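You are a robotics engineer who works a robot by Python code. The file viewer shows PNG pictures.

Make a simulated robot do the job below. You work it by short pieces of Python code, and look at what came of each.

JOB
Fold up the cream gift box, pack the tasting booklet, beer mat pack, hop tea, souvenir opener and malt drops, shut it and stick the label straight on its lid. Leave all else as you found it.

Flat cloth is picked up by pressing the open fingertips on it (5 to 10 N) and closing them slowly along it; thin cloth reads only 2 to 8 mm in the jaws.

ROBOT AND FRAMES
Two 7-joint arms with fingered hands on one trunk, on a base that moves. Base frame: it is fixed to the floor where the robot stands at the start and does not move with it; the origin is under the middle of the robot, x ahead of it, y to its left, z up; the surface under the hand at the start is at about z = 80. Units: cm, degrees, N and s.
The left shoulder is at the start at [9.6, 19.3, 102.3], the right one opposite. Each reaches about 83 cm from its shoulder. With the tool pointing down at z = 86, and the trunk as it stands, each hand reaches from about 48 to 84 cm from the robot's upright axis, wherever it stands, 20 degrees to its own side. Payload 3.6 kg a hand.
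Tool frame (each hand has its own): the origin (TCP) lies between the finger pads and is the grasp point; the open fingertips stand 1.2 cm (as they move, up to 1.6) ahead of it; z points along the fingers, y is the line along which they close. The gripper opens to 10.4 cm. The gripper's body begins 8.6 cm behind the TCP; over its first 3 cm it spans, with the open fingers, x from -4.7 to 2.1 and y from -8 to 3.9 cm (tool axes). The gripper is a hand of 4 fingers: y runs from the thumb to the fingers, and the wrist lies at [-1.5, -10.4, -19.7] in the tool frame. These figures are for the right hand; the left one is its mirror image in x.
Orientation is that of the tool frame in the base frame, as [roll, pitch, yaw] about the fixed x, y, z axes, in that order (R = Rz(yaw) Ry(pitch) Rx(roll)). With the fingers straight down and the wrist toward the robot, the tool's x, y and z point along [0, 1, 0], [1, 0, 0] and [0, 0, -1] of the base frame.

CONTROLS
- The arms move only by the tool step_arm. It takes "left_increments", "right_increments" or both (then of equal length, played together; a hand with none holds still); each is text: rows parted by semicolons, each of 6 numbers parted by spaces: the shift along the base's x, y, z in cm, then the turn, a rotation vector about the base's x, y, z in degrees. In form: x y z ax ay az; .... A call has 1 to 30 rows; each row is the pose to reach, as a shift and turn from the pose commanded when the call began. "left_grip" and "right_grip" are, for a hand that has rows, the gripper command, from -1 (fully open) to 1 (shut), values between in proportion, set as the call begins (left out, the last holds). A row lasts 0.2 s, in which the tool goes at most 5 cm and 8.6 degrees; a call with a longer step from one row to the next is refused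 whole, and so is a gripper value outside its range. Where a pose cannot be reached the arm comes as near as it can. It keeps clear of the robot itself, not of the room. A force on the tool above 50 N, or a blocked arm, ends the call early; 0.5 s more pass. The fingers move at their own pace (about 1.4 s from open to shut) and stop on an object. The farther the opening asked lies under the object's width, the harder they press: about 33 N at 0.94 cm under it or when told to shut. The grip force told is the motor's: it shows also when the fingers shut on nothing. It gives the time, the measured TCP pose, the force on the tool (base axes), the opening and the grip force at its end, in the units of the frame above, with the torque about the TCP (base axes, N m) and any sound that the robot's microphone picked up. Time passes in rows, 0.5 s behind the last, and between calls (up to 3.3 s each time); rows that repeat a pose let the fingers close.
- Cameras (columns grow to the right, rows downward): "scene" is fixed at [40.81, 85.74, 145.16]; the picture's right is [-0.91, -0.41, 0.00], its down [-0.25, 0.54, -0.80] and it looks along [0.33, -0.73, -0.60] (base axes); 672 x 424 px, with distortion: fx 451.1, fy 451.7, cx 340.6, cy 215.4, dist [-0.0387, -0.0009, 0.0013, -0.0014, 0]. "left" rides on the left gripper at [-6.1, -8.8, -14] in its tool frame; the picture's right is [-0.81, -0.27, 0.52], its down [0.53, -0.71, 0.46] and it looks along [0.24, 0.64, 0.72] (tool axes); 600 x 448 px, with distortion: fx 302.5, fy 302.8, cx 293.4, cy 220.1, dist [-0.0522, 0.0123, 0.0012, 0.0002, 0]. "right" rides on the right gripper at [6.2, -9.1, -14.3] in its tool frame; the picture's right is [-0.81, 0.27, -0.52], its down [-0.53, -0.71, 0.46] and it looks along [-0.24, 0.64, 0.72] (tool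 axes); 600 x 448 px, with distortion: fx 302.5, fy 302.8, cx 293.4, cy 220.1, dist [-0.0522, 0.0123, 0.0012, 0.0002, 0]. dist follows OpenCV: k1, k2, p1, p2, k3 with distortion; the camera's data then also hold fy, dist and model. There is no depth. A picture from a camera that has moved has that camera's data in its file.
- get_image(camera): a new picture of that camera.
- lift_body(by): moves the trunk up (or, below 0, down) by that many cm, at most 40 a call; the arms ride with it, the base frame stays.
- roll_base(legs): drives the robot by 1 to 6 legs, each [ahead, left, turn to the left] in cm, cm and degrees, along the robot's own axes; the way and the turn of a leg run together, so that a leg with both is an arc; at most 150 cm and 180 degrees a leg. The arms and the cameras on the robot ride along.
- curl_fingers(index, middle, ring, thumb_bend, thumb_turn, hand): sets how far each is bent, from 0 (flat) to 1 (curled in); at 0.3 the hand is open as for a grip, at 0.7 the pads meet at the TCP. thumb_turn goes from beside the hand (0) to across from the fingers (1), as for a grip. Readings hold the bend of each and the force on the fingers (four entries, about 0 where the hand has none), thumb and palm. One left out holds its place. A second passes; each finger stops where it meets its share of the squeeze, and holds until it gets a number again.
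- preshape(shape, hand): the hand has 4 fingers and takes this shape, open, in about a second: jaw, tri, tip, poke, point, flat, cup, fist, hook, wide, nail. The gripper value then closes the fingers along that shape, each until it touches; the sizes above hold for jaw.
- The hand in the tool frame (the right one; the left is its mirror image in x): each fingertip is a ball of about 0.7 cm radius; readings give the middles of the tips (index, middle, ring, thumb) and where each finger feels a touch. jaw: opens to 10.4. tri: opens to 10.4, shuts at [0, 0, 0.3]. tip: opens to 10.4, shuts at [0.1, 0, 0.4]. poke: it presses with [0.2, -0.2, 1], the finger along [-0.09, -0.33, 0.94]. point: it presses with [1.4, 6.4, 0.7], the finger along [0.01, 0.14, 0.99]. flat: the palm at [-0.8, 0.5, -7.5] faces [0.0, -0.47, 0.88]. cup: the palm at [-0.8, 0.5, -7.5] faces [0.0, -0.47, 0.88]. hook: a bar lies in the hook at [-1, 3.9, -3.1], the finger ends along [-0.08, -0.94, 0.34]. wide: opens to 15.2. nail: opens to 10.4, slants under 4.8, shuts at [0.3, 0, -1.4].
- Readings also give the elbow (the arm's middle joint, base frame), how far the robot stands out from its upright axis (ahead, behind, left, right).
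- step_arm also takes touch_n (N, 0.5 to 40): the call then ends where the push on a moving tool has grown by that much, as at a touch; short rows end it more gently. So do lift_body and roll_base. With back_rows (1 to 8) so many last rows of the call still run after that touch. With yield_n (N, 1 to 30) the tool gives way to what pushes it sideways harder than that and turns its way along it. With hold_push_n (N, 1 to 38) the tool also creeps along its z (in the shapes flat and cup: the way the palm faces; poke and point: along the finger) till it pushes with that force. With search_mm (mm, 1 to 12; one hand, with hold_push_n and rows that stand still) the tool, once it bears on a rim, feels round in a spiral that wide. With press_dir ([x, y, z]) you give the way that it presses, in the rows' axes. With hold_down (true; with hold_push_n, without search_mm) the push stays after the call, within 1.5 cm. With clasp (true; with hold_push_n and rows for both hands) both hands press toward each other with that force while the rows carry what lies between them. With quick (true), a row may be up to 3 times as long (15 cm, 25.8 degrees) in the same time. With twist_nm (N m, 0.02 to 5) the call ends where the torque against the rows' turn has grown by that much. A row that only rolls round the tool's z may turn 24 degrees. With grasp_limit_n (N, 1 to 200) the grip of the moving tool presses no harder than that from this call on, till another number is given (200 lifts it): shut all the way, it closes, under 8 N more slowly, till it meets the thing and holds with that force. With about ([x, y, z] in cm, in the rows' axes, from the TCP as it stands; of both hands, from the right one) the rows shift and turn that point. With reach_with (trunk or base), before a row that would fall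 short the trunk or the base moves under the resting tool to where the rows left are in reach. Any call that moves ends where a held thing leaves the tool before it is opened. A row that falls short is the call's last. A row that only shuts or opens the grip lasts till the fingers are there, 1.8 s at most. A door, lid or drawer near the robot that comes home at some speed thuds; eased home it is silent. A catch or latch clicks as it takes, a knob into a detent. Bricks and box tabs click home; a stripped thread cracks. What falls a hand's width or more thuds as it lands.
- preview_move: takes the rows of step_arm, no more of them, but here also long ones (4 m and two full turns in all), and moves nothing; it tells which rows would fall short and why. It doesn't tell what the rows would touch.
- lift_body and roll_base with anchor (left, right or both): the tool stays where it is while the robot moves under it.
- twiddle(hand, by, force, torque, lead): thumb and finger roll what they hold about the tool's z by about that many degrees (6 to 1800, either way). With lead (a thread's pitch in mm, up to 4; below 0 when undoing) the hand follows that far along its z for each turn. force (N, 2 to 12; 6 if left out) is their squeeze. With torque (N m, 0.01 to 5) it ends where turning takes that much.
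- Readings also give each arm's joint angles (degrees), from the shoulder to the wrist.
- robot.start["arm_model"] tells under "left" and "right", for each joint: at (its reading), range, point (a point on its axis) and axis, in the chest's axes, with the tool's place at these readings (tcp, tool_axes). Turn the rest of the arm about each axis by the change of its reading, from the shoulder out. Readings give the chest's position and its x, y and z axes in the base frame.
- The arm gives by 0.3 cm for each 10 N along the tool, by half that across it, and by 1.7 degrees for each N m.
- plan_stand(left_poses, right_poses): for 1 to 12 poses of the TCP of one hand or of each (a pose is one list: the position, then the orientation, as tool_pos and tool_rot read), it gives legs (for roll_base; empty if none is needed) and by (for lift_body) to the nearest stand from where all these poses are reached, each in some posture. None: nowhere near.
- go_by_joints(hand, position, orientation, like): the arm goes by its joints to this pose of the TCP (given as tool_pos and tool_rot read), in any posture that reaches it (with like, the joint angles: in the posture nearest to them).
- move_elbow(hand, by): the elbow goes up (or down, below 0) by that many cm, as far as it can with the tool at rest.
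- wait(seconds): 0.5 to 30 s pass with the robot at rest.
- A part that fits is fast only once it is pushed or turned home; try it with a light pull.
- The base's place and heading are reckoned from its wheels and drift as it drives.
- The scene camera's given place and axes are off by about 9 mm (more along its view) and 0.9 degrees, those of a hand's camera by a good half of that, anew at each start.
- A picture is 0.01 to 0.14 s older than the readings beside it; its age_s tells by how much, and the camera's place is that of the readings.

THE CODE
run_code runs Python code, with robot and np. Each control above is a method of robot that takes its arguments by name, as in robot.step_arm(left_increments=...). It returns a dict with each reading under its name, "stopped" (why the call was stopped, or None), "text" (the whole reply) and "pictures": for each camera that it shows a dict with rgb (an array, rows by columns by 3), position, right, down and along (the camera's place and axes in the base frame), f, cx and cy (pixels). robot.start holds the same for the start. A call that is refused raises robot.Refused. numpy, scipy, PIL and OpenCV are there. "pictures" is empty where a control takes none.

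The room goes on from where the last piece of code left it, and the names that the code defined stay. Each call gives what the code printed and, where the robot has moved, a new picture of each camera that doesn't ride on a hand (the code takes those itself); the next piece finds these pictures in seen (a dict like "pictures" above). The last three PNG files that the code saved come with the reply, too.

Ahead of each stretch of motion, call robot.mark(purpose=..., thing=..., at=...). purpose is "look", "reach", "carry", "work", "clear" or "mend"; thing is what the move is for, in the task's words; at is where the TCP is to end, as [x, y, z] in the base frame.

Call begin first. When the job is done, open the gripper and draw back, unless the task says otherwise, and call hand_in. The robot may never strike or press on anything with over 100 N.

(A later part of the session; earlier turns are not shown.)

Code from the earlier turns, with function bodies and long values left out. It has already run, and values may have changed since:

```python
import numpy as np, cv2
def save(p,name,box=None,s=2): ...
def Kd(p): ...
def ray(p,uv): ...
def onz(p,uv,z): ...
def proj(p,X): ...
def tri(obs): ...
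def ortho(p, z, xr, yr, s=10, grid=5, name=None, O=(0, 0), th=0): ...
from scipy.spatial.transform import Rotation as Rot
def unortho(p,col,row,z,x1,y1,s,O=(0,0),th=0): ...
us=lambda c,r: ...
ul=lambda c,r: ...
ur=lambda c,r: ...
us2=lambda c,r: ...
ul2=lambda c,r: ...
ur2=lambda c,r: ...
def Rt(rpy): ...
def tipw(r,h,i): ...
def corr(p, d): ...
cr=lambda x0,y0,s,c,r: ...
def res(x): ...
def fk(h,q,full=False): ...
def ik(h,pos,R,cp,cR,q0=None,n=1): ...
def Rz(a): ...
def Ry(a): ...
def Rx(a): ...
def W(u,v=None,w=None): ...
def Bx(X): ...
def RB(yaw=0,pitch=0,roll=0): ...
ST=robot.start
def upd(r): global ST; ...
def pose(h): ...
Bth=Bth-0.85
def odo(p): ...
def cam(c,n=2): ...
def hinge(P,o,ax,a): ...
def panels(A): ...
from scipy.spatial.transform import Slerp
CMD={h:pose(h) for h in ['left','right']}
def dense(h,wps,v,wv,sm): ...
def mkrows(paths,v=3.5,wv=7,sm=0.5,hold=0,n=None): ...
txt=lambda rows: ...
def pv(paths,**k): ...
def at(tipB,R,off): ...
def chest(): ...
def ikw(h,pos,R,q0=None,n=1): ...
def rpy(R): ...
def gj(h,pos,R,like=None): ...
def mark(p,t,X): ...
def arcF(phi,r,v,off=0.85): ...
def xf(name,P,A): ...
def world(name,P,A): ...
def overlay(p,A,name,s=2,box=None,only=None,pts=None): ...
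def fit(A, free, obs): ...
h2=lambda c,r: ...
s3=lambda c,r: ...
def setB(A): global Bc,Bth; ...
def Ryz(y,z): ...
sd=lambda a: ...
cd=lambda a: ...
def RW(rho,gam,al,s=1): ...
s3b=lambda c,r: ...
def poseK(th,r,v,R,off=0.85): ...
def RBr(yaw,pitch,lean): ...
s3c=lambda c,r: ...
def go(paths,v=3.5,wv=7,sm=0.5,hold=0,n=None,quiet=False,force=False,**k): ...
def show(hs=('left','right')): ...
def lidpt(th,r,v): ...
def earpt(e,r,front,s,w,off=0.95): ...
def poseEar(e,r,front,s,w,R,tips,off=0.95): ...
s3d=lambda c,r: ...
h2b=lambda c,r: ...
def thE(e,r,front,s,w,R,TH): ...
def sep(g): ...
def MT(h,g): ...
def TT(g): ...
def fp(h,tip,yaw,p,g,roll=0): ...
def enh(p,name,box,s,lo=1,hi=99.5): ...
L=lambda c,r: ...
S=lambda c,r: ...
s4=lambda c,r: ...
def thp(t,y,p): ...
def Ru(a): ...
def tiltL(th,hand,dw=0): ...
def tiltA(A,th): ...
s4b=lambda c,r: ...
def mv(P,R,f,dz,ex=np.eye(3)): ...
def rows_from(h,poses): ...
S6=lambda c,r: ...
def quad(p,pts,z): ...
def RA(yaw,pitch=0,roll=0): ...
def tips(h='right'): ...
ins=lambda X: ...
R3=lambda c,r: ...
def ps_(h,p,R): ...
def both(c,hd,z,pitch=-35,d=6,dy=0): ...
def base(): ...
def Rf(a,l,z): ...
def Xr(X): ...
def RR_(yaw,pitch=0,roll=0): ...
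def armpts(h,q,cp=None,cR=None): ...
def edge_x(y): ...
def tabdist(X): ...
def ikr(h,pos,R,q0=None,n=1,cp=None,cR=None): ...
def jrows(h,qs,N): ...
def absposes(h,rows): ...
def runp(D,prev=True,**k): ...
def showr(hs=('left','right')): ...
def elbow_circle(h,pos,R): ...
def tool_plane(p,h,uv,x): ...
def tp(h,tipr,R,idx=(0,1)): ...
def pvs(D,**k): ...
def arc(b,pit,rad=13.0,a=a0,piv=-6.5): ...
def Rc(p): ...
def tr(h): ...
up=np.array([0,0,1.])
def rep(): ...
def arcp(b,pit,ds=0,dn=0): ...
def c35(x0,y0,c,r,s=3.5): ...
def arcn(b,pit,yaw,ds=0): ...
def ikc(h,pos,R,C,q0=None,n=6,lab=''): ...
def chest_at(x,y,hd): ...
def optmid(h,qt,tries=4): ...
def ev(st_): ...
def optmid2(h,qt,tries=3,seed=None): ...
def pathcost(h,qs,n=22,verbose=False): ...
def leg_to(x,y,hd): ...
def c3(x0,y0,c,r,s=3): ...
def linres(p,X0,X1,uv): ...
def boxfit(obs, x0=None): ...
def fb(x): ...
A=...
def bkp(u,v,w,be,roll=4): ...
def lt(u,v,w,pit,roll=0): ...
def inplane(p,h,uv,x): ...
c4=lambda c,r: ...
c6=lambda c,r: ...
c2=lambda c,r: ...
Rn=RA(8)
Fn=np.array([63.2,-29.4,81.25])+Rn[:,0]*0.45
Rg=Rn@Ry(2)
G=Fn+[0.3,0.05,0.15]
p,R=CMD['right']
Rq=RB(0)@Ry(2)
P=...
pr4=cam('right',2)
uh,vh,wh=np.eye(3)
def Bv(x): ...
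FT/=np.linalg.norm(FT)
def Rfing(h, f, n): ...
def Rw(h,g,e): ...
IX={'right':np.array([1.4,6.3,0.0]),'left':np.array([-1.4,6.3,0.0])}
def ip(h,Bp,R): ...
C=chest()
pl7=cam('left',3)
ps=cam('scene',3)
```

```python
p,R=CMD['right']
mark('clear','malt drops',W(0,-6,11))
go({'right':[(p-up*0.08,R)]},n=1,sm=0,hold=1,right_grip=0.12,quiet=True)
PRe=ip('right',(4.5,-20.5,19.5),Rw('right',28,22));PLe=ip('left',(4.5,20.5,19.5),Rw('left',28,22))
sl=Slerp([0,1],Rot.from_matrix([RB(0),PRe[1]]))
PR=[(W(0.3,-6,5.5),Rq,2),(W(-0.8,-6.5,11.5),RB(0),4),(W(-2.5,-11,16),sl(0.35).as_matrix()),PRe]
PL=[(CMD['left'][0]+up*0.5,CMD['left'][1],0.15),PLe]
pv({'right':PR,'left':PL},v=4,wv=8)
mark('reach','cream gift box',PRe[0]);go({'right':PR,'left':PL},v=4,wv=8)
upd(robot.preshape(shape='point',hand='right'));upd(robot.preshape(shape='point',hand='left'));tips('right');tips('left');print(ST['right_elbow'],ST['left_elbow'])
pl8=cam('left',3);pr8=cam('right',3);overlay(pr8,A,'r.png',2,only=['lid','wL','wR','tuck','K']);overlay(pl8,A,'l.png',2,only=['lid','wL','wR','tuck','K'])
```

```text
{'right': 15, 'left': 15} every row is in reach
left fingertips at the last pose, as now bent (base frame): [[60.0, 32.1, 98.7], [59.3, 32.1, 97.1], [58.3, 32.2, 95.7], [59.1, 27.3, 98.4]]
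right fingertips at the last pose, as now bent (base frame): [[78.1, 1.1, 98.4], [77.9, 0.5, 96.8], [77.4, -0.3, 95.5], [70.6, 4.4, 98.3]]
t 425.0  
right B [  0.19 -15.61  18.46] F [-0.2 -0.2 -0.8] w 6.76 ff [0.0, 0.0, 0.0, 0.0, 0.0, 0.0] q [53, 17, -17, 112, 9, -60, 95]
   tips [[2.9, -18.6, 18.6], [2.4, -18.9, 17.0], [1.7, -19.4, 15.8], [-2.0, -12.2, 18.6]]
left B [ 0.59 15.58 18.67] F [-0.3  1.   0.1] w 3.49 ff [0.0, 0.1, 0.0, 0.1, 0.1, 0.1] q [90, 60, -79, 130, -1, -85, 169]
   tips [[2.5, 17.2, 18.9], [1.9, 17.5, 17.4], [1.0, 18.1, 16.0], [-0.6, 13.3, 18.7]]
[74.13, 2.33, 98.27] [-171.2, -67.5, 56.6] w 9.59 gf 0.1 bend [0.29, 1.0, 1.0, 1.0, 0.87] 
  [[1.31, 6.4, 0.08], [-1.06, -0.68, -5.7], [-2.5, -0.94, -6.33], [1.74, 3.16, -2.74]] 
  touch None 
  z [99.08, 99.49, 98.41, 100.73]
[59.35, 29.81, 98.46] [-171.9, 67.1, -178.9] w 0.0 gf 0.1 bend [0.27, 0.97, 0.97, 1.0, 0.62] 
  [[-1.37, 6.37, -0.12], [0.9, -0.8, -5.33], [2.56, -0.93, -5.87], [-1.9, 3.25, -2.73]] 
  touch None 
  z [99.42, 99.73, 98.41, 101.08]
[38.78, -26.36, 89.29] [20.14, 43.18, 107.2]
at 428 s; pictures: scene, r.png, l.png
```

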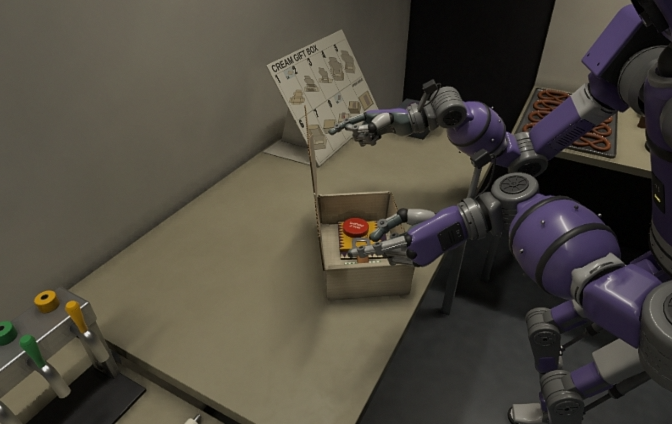

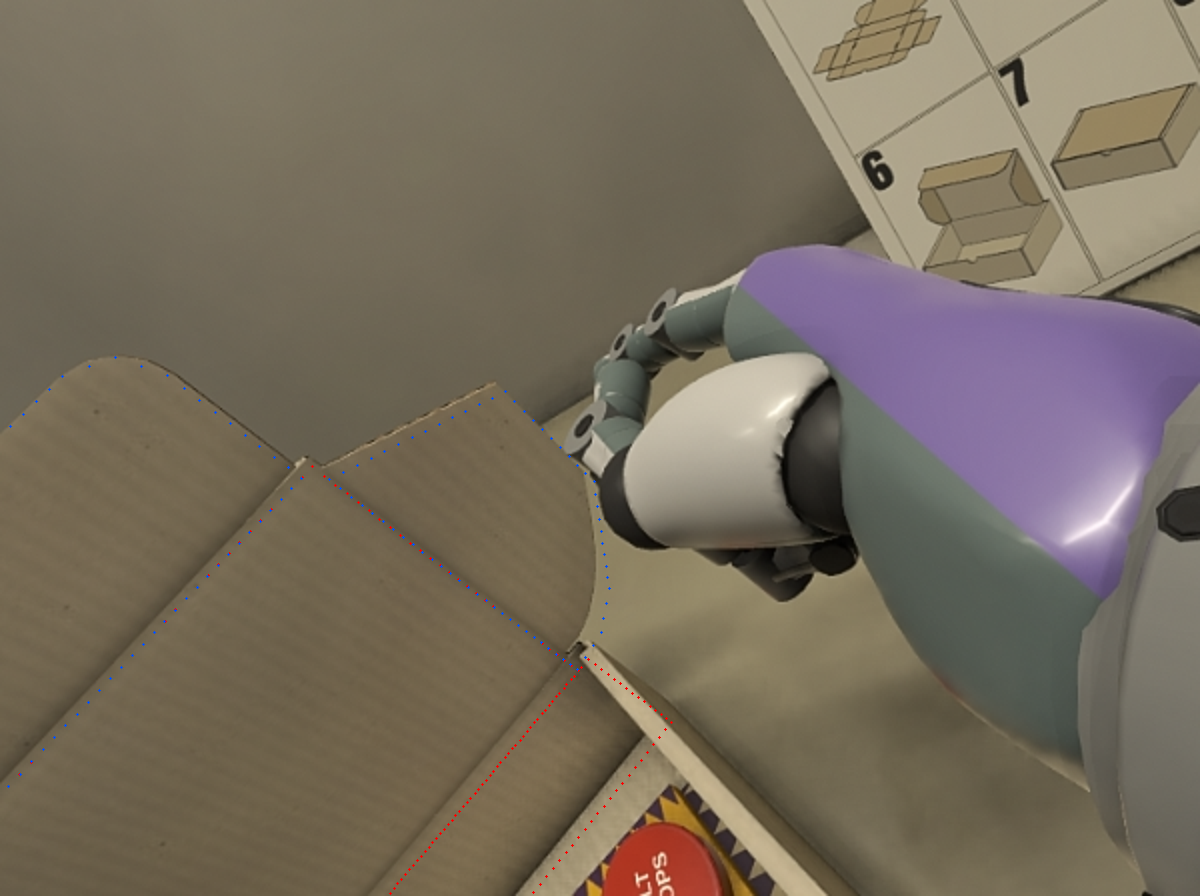

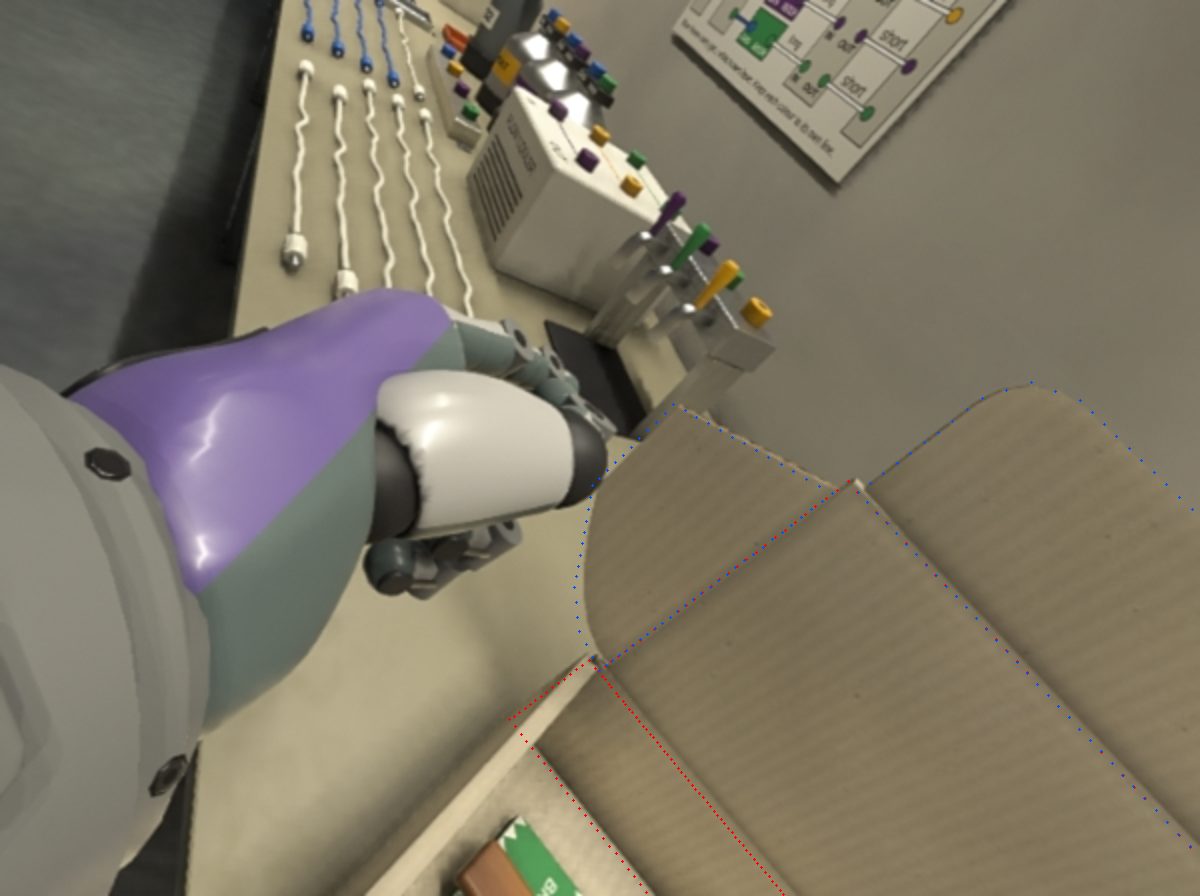

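```python
ob=[(pr8,'wR',[[28.2,-17.95]],c2(495,383)),(pr8,'lid',[[31.25,-11.1]],c2(306,459)),(pr8,'lid',[[15.8,-11.1]],c2(570,650)),(pl8,'wL',[[28.2,17.95]],c2(678,405)),(pl8,'lid',[[31.25,11.1]],c2(854,483)),(pl8,'lid',[[15.8,11.1]],c2(606,664)),
 (pr8,'K',[[15.8,-9],[15.8,9]],c2(375,890)),(pl8,'K',[[15.8,-9],[15.8,9]],c2(790,890)),(pr8,'lid',[[31.25,-9],[31.25,9]],c2(10,778)),(pl8,'lid',[[31.25,-9],[31.25,9]],c2(1190,833))]
A2=fit(A,['x','y','z','yaw','lid','wL','wR'],ob)
for k,q in [('wR',[28.2,-17.95]),('wR',[25,-17.95]),('wL',[28.2,17.95]),('wL',[25,17.95]),('lid',[15.8,11.1]),('lid',[15.8,-11.1]),('lid',[31.25,0])]: print(k,q,Bx(world(k,[q],A2)[0]).round(2))
print('wing corners tri?',[Bx(tipw(ST,h,0)).round(2) for h in ('left','right')])
enh(pr8,'r.png',(250,120,400,300),6);enh(pl8,'l.png',(200,130,380,300),6)
```

```text
{'x': 67.18, 'y': 15.98, 'z': 80.01, 'yaw': 30.33, 'lid': -1.28, 'wL': -1.44, 'wR': 4.49} res [ 0.5 -1.   1.2 -0.2 -0.9  2.8 -0.3 -0.8 -0.4 -0.3 -0.   1.2 -0.2 -2.6
 -0.7  0.6]
wR [28.2, -17.95] [  9.28 -18.05  20.57]
wR [25, -17.95] [  9.14 -18.05  17.37]
wL [28.2, 17.95] [ 9.15 17.84 20.54]
wL [25, 17.95] [ 9.01 17.83 17.34]
lid [15.8, 11.1] [ 8.59 10.97  8.16]
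lid [15.8, -11.1] [  9.1  -11.22   8.16]
lid [31.25, 0] [ 9.53 -0.11 23.59]
wing corners tri? [array([ 4.64, 20.59, 19.62]), array([  4.42, -20.53,  19.28])]
at 428 s; pictures: r.png, l.png
```

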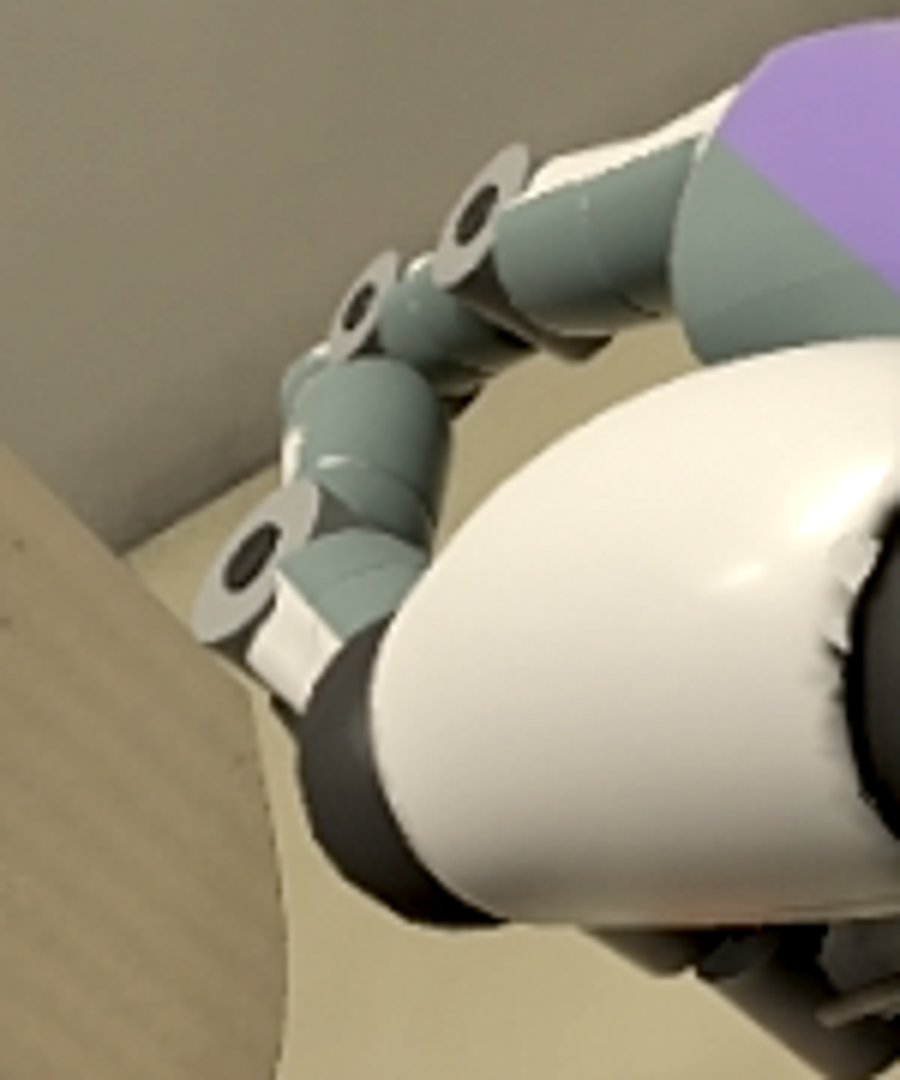

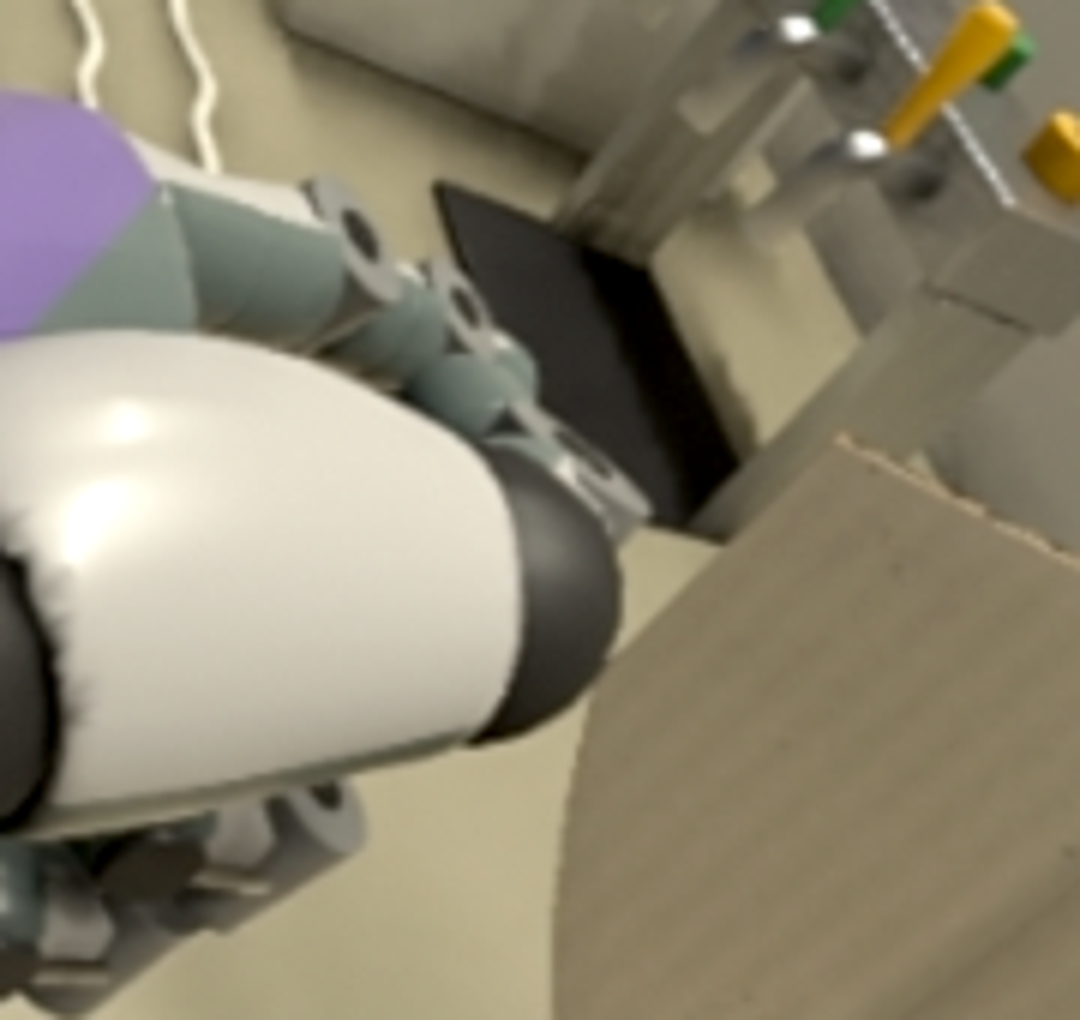

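```python
HB=np.array([8.3,0,8.1])
CT={'right':np.array([1.35,5.55,-2.4]),'left':np.array([-1.35,5.55,-2.4])};IX={'right':np.array([1.33,6.4,0.08]),'left':np.array([-1.35,6.38,-0.05])}
def wingf(sg,ph,th):
    ph,th=np.radians([ph,th]);D=np.array([-np.sin(ph),0,np.cos(ph)]);Nn=np.array([-np.cos(ph),0,-np.sin(ph)])
    return D,sg*vh*np.cos(th)+Nn*np.sin(th),sg*vh*np.sin(th)-Nn*np.cos(th)
def edgep(h,ph,th,g,e,d=11.0,off=(0,0)):
    sg=1 if h=='left' else -1;D,Wd,O=wingf(sg,ph,th);R=Rw(h,g,e)
    X=HB+d*D+sg*11.1*vh+6.85*Wd+off[0]*uh+off[1]*sg*vh;return (W(*X)-R@CT[h],R)
def facep(h,ph,th,s,g,e,d=10.4):
    sg=1 if h=='left' else -1;D,Wd,O=wingf(sg,ph,th);R=Rw(h,g,e)
    X=HB+d*D+sg*11.1*vh+s*Wd+0.85*O;return (W(*X)-R@IX[h],R)
PP={h:[edgep(h,-3,0,28,16,off=(-2.0,2.9))+(2.5,),edgep(h,-3,0,28,15,off=(0.2,2.0))+(2,),edgep(h,-3,0,28,15,off=(0.3,0.3))+(1.0,)]+[edgep(h,ph,th,28,15)+(1.1,) for ph,th in ((-1,6),(1.5,15),(3.5,25),(4.5,35),(4.5,46))] for h in ('left','right')}
for h in PP: print(h,[Bx(p[0]+p[1]@IX[h]).round(1).tolist() for p in PP[h]])
pv(PP)
mark('work','cream gift box',PP['right'][-1][0]);go(PP,sm=0.35)
pl8=cam('left',2);pr8=cam('right',2);A3={**A,'lid':5.5,'wL':46,'wR':46};overlay(pr8,A3,'r.png',2,only=['lid','wL','wR','tuck','K']);overlay(pl8,A3,'l.png',2,only=['lid','wL','wR','tuck','K']);print(ST['left_touch'],ST['right_touch'])
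```

```text
left [[9.2, 20.2, 18.4], [11.4, 19.3, 18.4], [11.5, 17.6, 18.4], [10.1, 17.2, 18.5], [8.5, 17.0, 18.4], [7.0, 16.6, 18.2], [5.8, 16.0, 18.1], [4.8, 15.2, 18.0]]
right [[9.3, -20.1, 18.3], [11.5, -19.2, 18.4], [11.6, -17.5, 18.4], [10.2, -17.2, 18.4], [8.7, -17.0, 18.3], [7.2, -16.6, 18.2], [5.9, -16.0, 18.0], [4.9, -15.1, 18.0]]
{'left': 13, 'right': 13} every row is in reach
left fingertips at the last pose, as now bent (base frame): [[63.2, 31.6, 98.0], [56.7, 25.1, 97.4], [55.8, 24.9, 95.9], [60.4, 28.8, 99.2]]
right fingertips at the last pose, as now bent (base frame): [[77.9, 4.9, 97.6], [68.9, 2.4, 97.2], [68.2, 1.7, 95.9], [74.0, 4.0, 98.9]]
t 431.3  
left B [ 0.73 10.32 17.28] F [0.3 4.3 1.9] w 0.0 ff [3.8, 0.1, 0.0, 0.1, 0.0, 0.0] q [60, 40, -52, 123, -22, -82, 154]
   tips [[4.7, 15.1, 18.3], [-4.5, 13.1, 18.0], [-5.3, 13.5, 16.6], [0.9, 14.1, 19.7]]
right B [  0.87 -10.29  16.75] F [ 0.1 -2.9  0.1] w 9.59 ff [2.0, 0.0, 0.1, 0.0, 0.0, 0.1] q [49, 13, -24, 110, -4, -50, 107]
   tips [[4.8, -15.0, 17.8], [-4.2, -13.1, 17.3], [-5.2, -13.5, 16.1], [1.0, -14.2, 19.0]]
[[-1.42, 5.27, -1.72], None, None, None] [[1.52, 4.8, -2.72], None, None, None]
at 431 s; pictures: scene, r.png, l.png
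```

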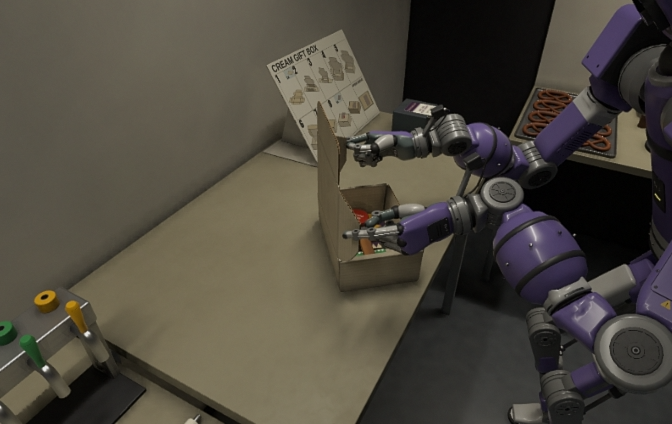

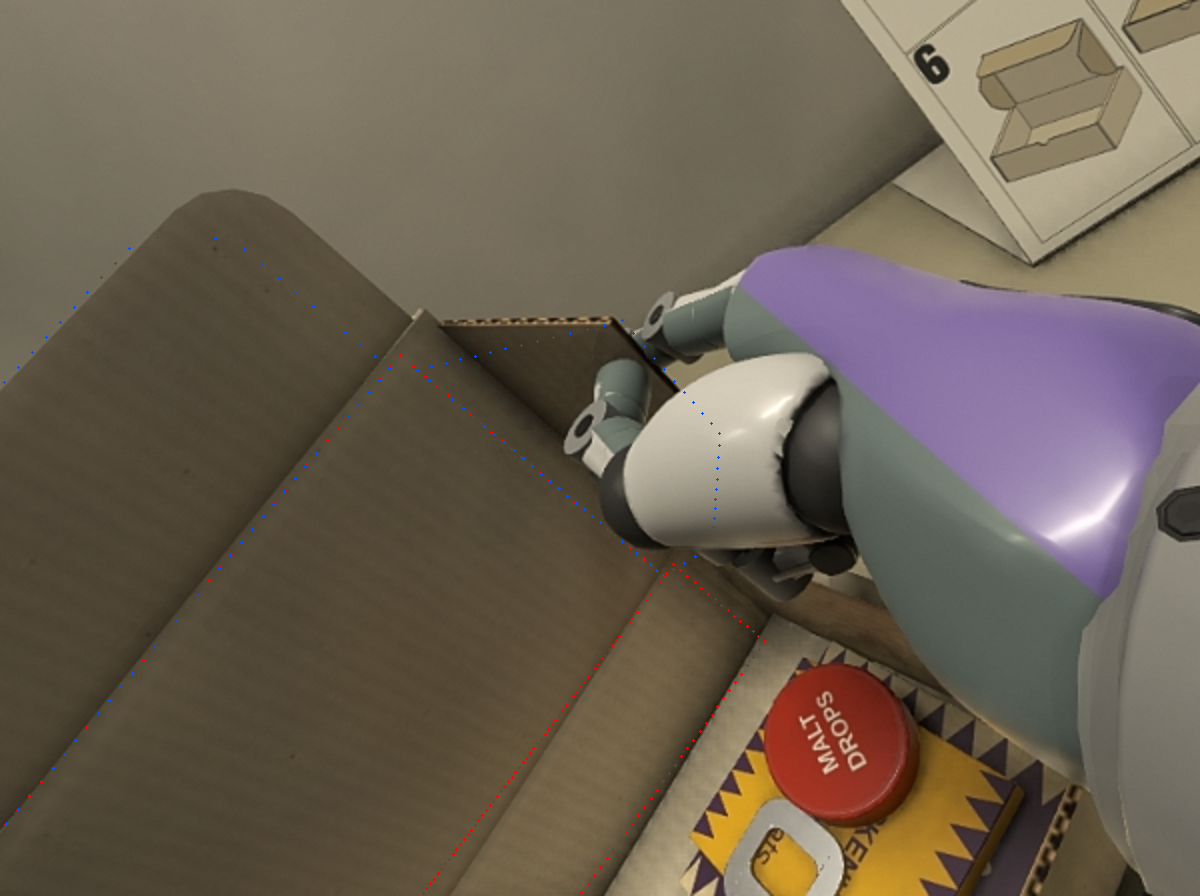

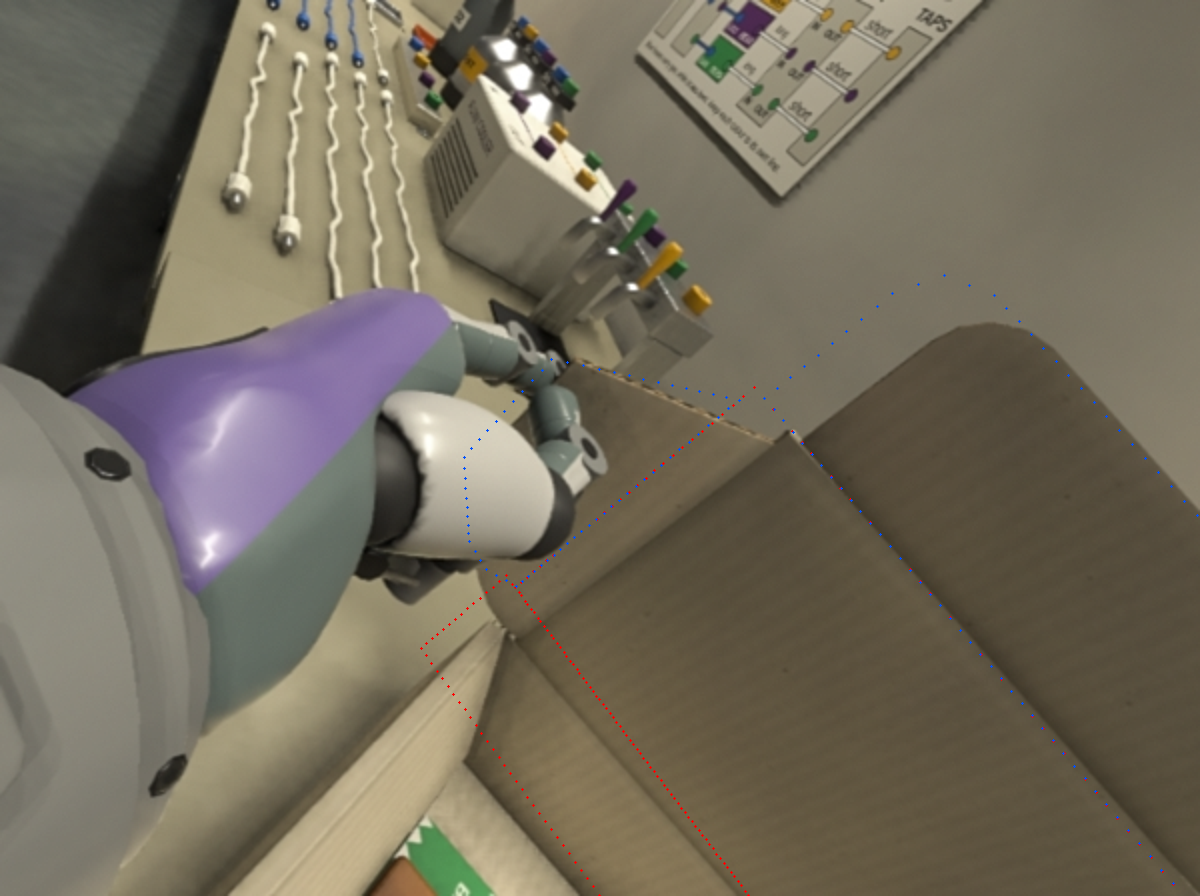

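```python
ps=cam('scene',3)
ob=[(pr8,'wR',[[28.2,-17.95]],c2(612,319)),(pr8,'lid',[[31.25,-11.1]],c2(424,311)),(pl8,'wL',[[28.2,17.95]],c2(572,361)),(pl8,'lid',[[31.25,11.1]],c2(792,432)),(pl8,'lid',[[15.8,11.1]],c2(514,637)),
 (pr8,'K',[[15.8,-9],[15.8,9]],c2(455,890)),(pr8,'K',[[15.8,-9],[15.8,9]],c2(670,575)),(pl8,'K',[[15.8,-9],[15.8,9]],c2(712,890)),(pr8,'lid',[[31.25,-9],[31.25,9]],c2(5,815)),(pl8,'lid',[[31.25,-9],[31.25,9]],c2(1195,878)),
 (pl8,'base',[[7.8,11.15]],c2(468,762)),(pr8,'base',[[7.8,-11.15]],c2(770,614)),(pl8,'base',[[7.8,-9],[7.8,9]],c2(580,890)),(pr8,'base',[[7.8,-9],[7.8,9]],c2(608,890))]
A3=fit({**A,'z':80.1,'lid':5,'wL':25,'wR':70},['x','y','yaw','lid','wL','wR'],ob)
print(Bx([A3['x'],A3['y'],80]))
overlay(pr8,A3,'r.png',2,only=['lid','wL','wR','tuck','K']);overlay(pl8,A3,'l.png',2,only=['lid','wL','wR','tuck','K']);overlay(ps,A3,'s.png',5,(290,90,450,300),only=['lid','wL','wR','sL','sR','F'])
```

```text
{'x': 66.96, 'y': 12.96, 'yaw': 36.16, 'lid': 3.01, 'wL': 20.13, 'wR': 74.7} res [  0.    0.   -0.5  -1.4   0.9   0.2  -0.7   0.1   0.7   0.9  -0.1  -5.4
  -8.4   0.9   2.  -24.1 -25.4   0.6   2.6   0.1   1.9]
[-0.93161347 -2.84176251  0.2       ]
at 431 s; pictures: r.png, l.png, s.png
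```

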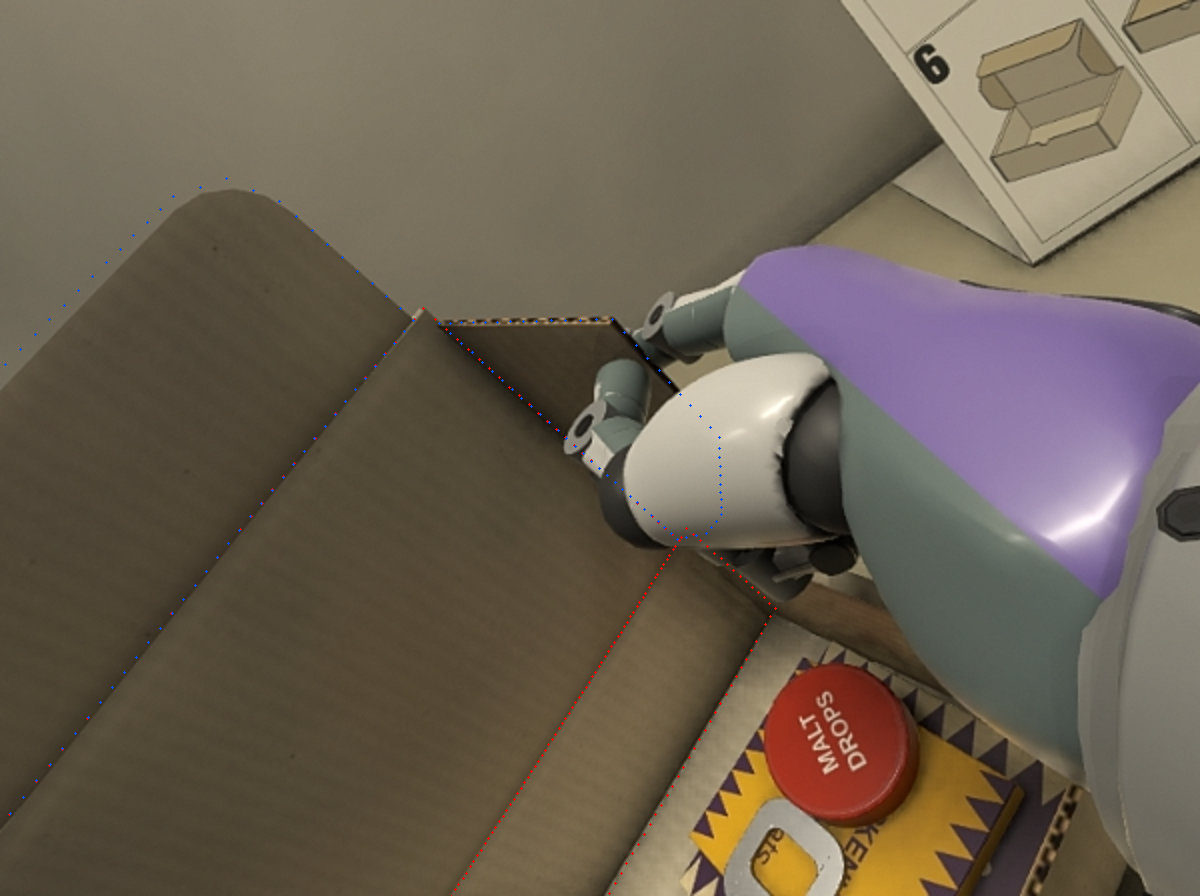

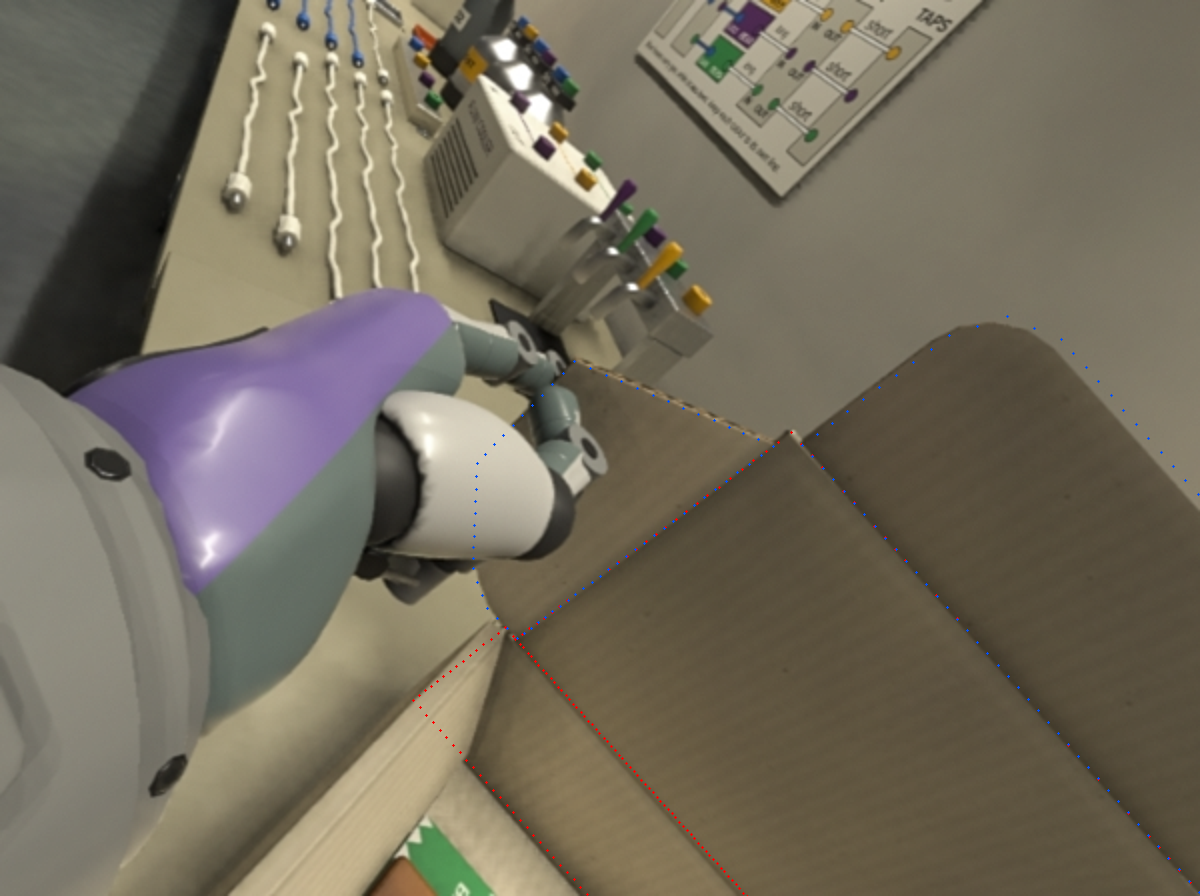

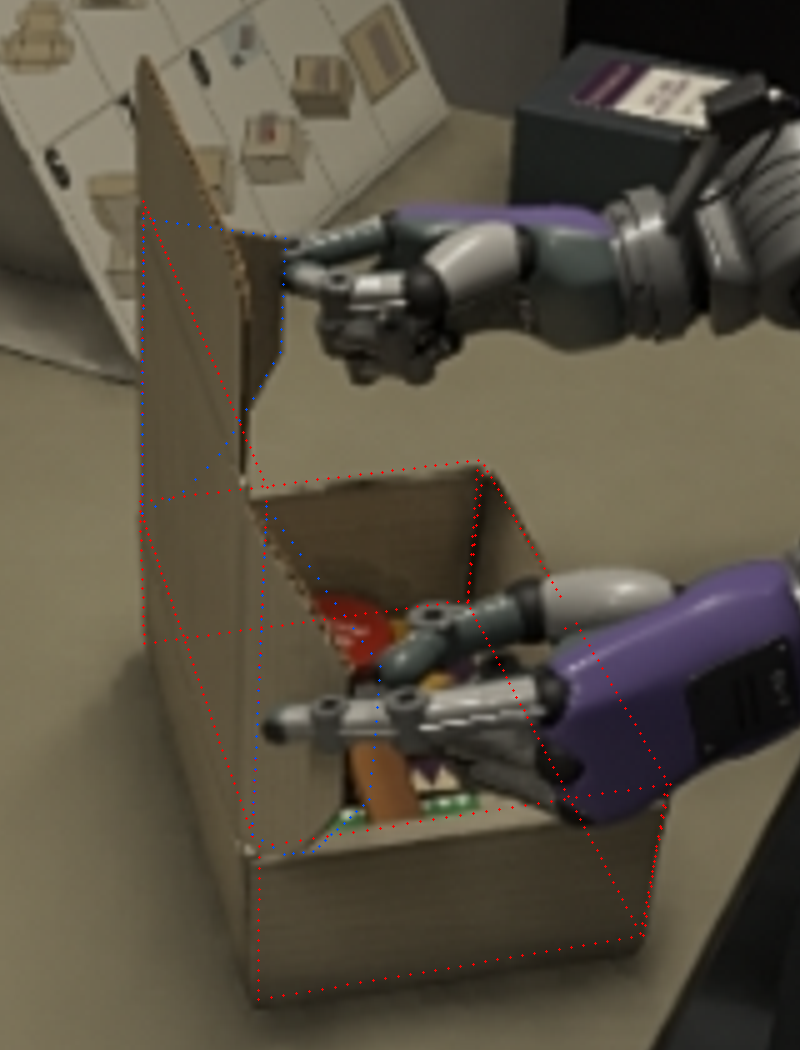

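```python
A=dict(A3);setB(A);HB=np.array([8.15,0,8.2])
p,R=pose('left');print('L edge contact',Bx(p+R@np.array(ST['left_touch'][0])).round(2),'model',Bx(world('wL',[[26.6,17.95]],A)[0]).round(2))
CT['left']=np.array([-1.4,5.15,-1.95])
P=[edgep('left',ph,th,g,15)+(1.0,) for ph,th,g in ((3,30,34),(3.5,40,31),(3.5,52,27),(3,62,24),(2.5,72,22))]
print([Bx(p[0]+p[1]@IX['left']).round(1).tolist() for p in P],Bx(tipw(ST,'left',0)).round(1),Bx(tipw(ST,'right',0)).round(1))
mark('work','cream gift box',P[-1][0]);go({'left':P},sm=0.35,wv=4,quiet=True);show()
pl8=cam('left',2);pr8=cam('right',2);A3={**A,'lid':3,'wL':72};overlay(pr8,A3,'r.png',2,only=['lid','wL','wR','tuck','K']);overlay(pl8,A3,'l.png',2,only=['lid','wL','wR','tuck','K']);print(ST['left_touch'],ST['right_touch'])
```

```text
L edge contact [ 5.98 17.63 18.92] model [ 5.44 17.53 18.97]
[[6.3, 16.7, 18.4], [5.3, 16.2, 18.3], [4.3, 15.3, 18.3], [3.7, 14.4, 18.3], [3.3, 13.4, 18.3]] [ 7.8 17.1 18.3] [  4.2 -12.8  17.8]
t 433.5  ['heard: click, click']
left B [-0.05  8.41 17.34] F [-0.9  4.6 -0.8] w 0.0 ff [4.9, 0.0, 0.1, 0.1, 0.1, 0.0] q [58, 18, -52, 118, -41, -99, 146]
   tips [[3.4, 13.7, 18.4], [-5.5, 10.6, 18.1], [-6.4, 10.9, 16.7], [-0.3, 12.2, 19.7]]
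right B [ 0.72 -7.71 16.77] F [ 0.2 -4.5  0.4] w 0.0 ff [5.1, 0.0, 0.0, 0.1, 1.2, 0.0] q [49, 13, -24, 110, -4, -50, 107]
   tips [[4.2, -13.4, 17.8], [-4.7, -9.9, 17.3], [-5.7, -10.1, 16.1], [0.4, -11.4, 19.0]]
[[-1.44, 5.42, -2.03], None, None, None] [[1.49, 6.3, 0.23], None, None, [1.4, 3.67, -1.93]]
at 434 s; pictures: scene, r.png, l.png
```

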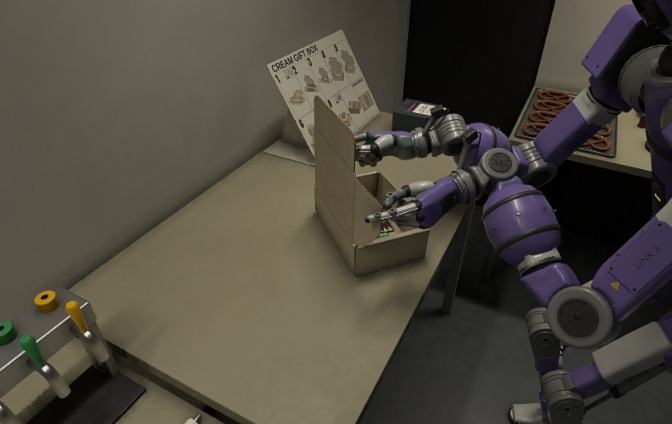

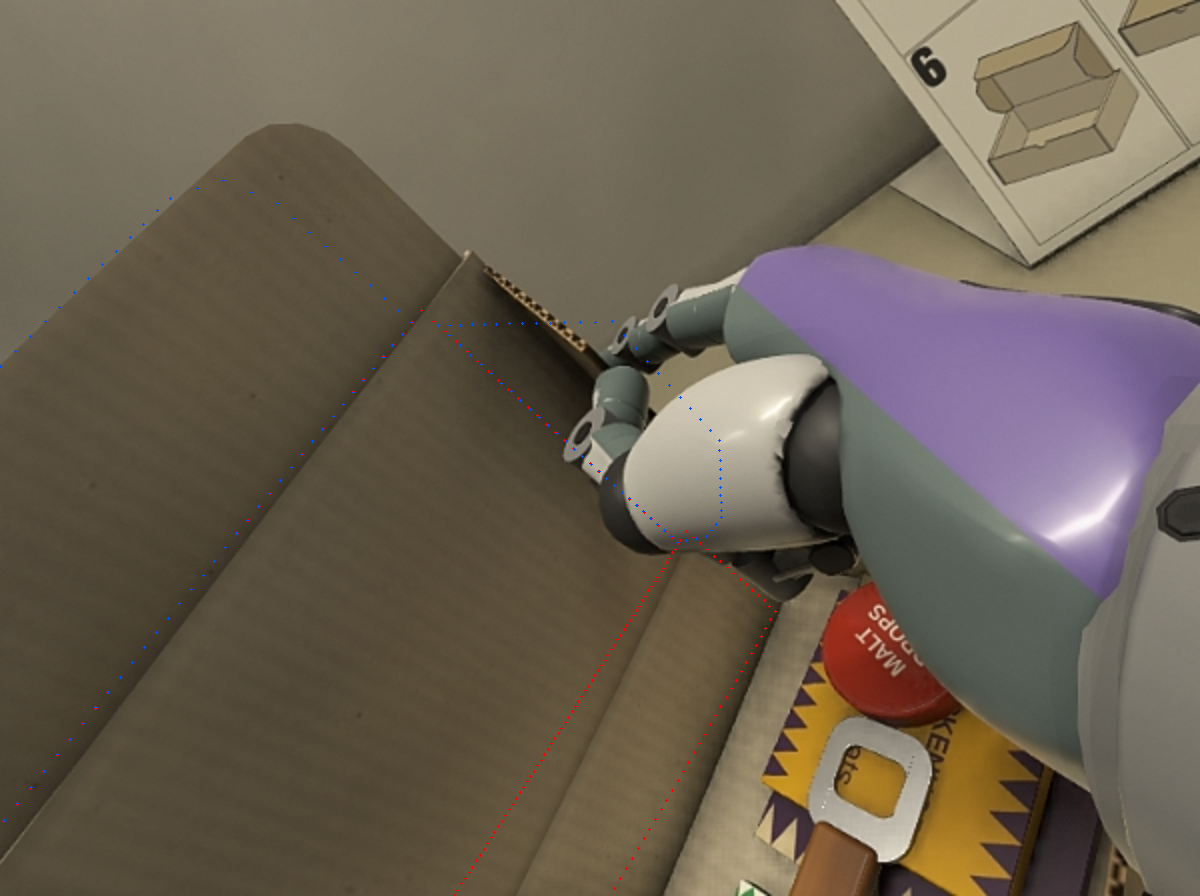

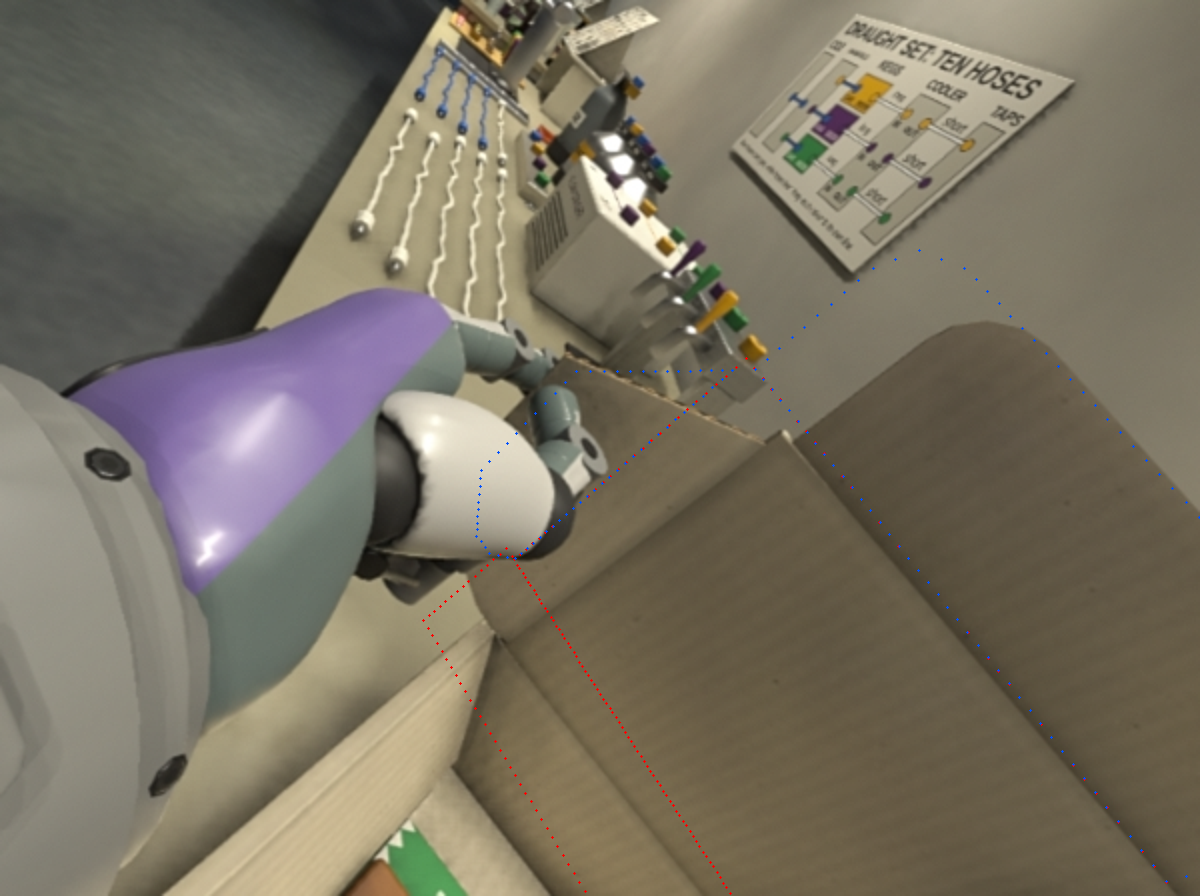

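```python
ps=cam('scene',4);pl8=cam('left',4);pr8=cam('right',4)
ob=[(pr8,'wR',[[28.2,-17.95]],c2(584,346)),(pr8,'lid',[[31.25,-11.1]],c2(470,251)),(pl8,'wL',[[28.2,17.95]],c2(562,357)),(pl8,'lid',[[31.25,11.1]],c2(785,431)),(pl8,'lid',[[15.8,11.1]],c2(506,640)),
 (pr8,'K',[[15.8,-9],[15.8,9]],c2(520,890)),(pr8,'K',[[15.8,-9],[15.8,9]],c2(675,572)),(pl8,'K',[[15.8,-9],[15.8,9]],c2(697,890)),(pr8,'lid',[[31.25,-9],[31.25,9]],c2(3,858)),(pl8,'lid',[[31.25,-9],[31.25,9]],c2(1160,885)),
 (pl8,'base',[[7.8,-9],[7.8,9]],c2(455,770)),(pl8,'base',[[7.8,-9],[7.8,9]],c2(557,890)),(pr8,'base',[[7.8,-9],[7.8,9]],c2(668,890))]
A3=fit({**A,'yaw':48,'wL':22,'wR':115},['x','y','yaw','lid','wL','wR'],ob)
overlay(ps,A3,'s.png',6,(300,90,450,290),only=['lid','wL','wR','sL','sR','F']);enh(pl8,'l.png',(60,260,360,448),4);enh(pr8,'r.png',(300,230,600,448),4)
print(ST['text'][:400])
```

```text
{'x': 68.15, 'y': 8.49, 'yaw': 45.06, 'lid': 2.05, 'wL': 23.56, 'wR': 117.35} res [ 0.   0.   0.7 -0.5  0.6  0.2 -2.8 -0.1 -0.8 -0.1 -1.3 -1.  -1.8 -1.9
 -1.2  0.3  3.   1.1]
time_s: 433.5
left_tool_pos: [61.96, 19.72, 97.14]
left_tool_rot: [-171.3, 74.2, -165.0]
left_force: [-3.5, 3.2, -0.8]
left_wrist_torque: [-0.13, -0.09, 0.1]
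left_gripper_width: 0.0
left_grasp_force: 0.0
left_shape: point
left_bend: [0.28, 1.0, 1.0, 0.99, 0.87]
left_finger forces: [4.9, 0.0, 0.1, 0.1, 0.1, 0.0]
left_fingertips: [[-1.39, 6.28, 0.05], [0.91, -0.78, -5.81], [2.47, -0.92, -6.32], [-1.
at 434 s; pictures: s.png, l.png, r.png
```

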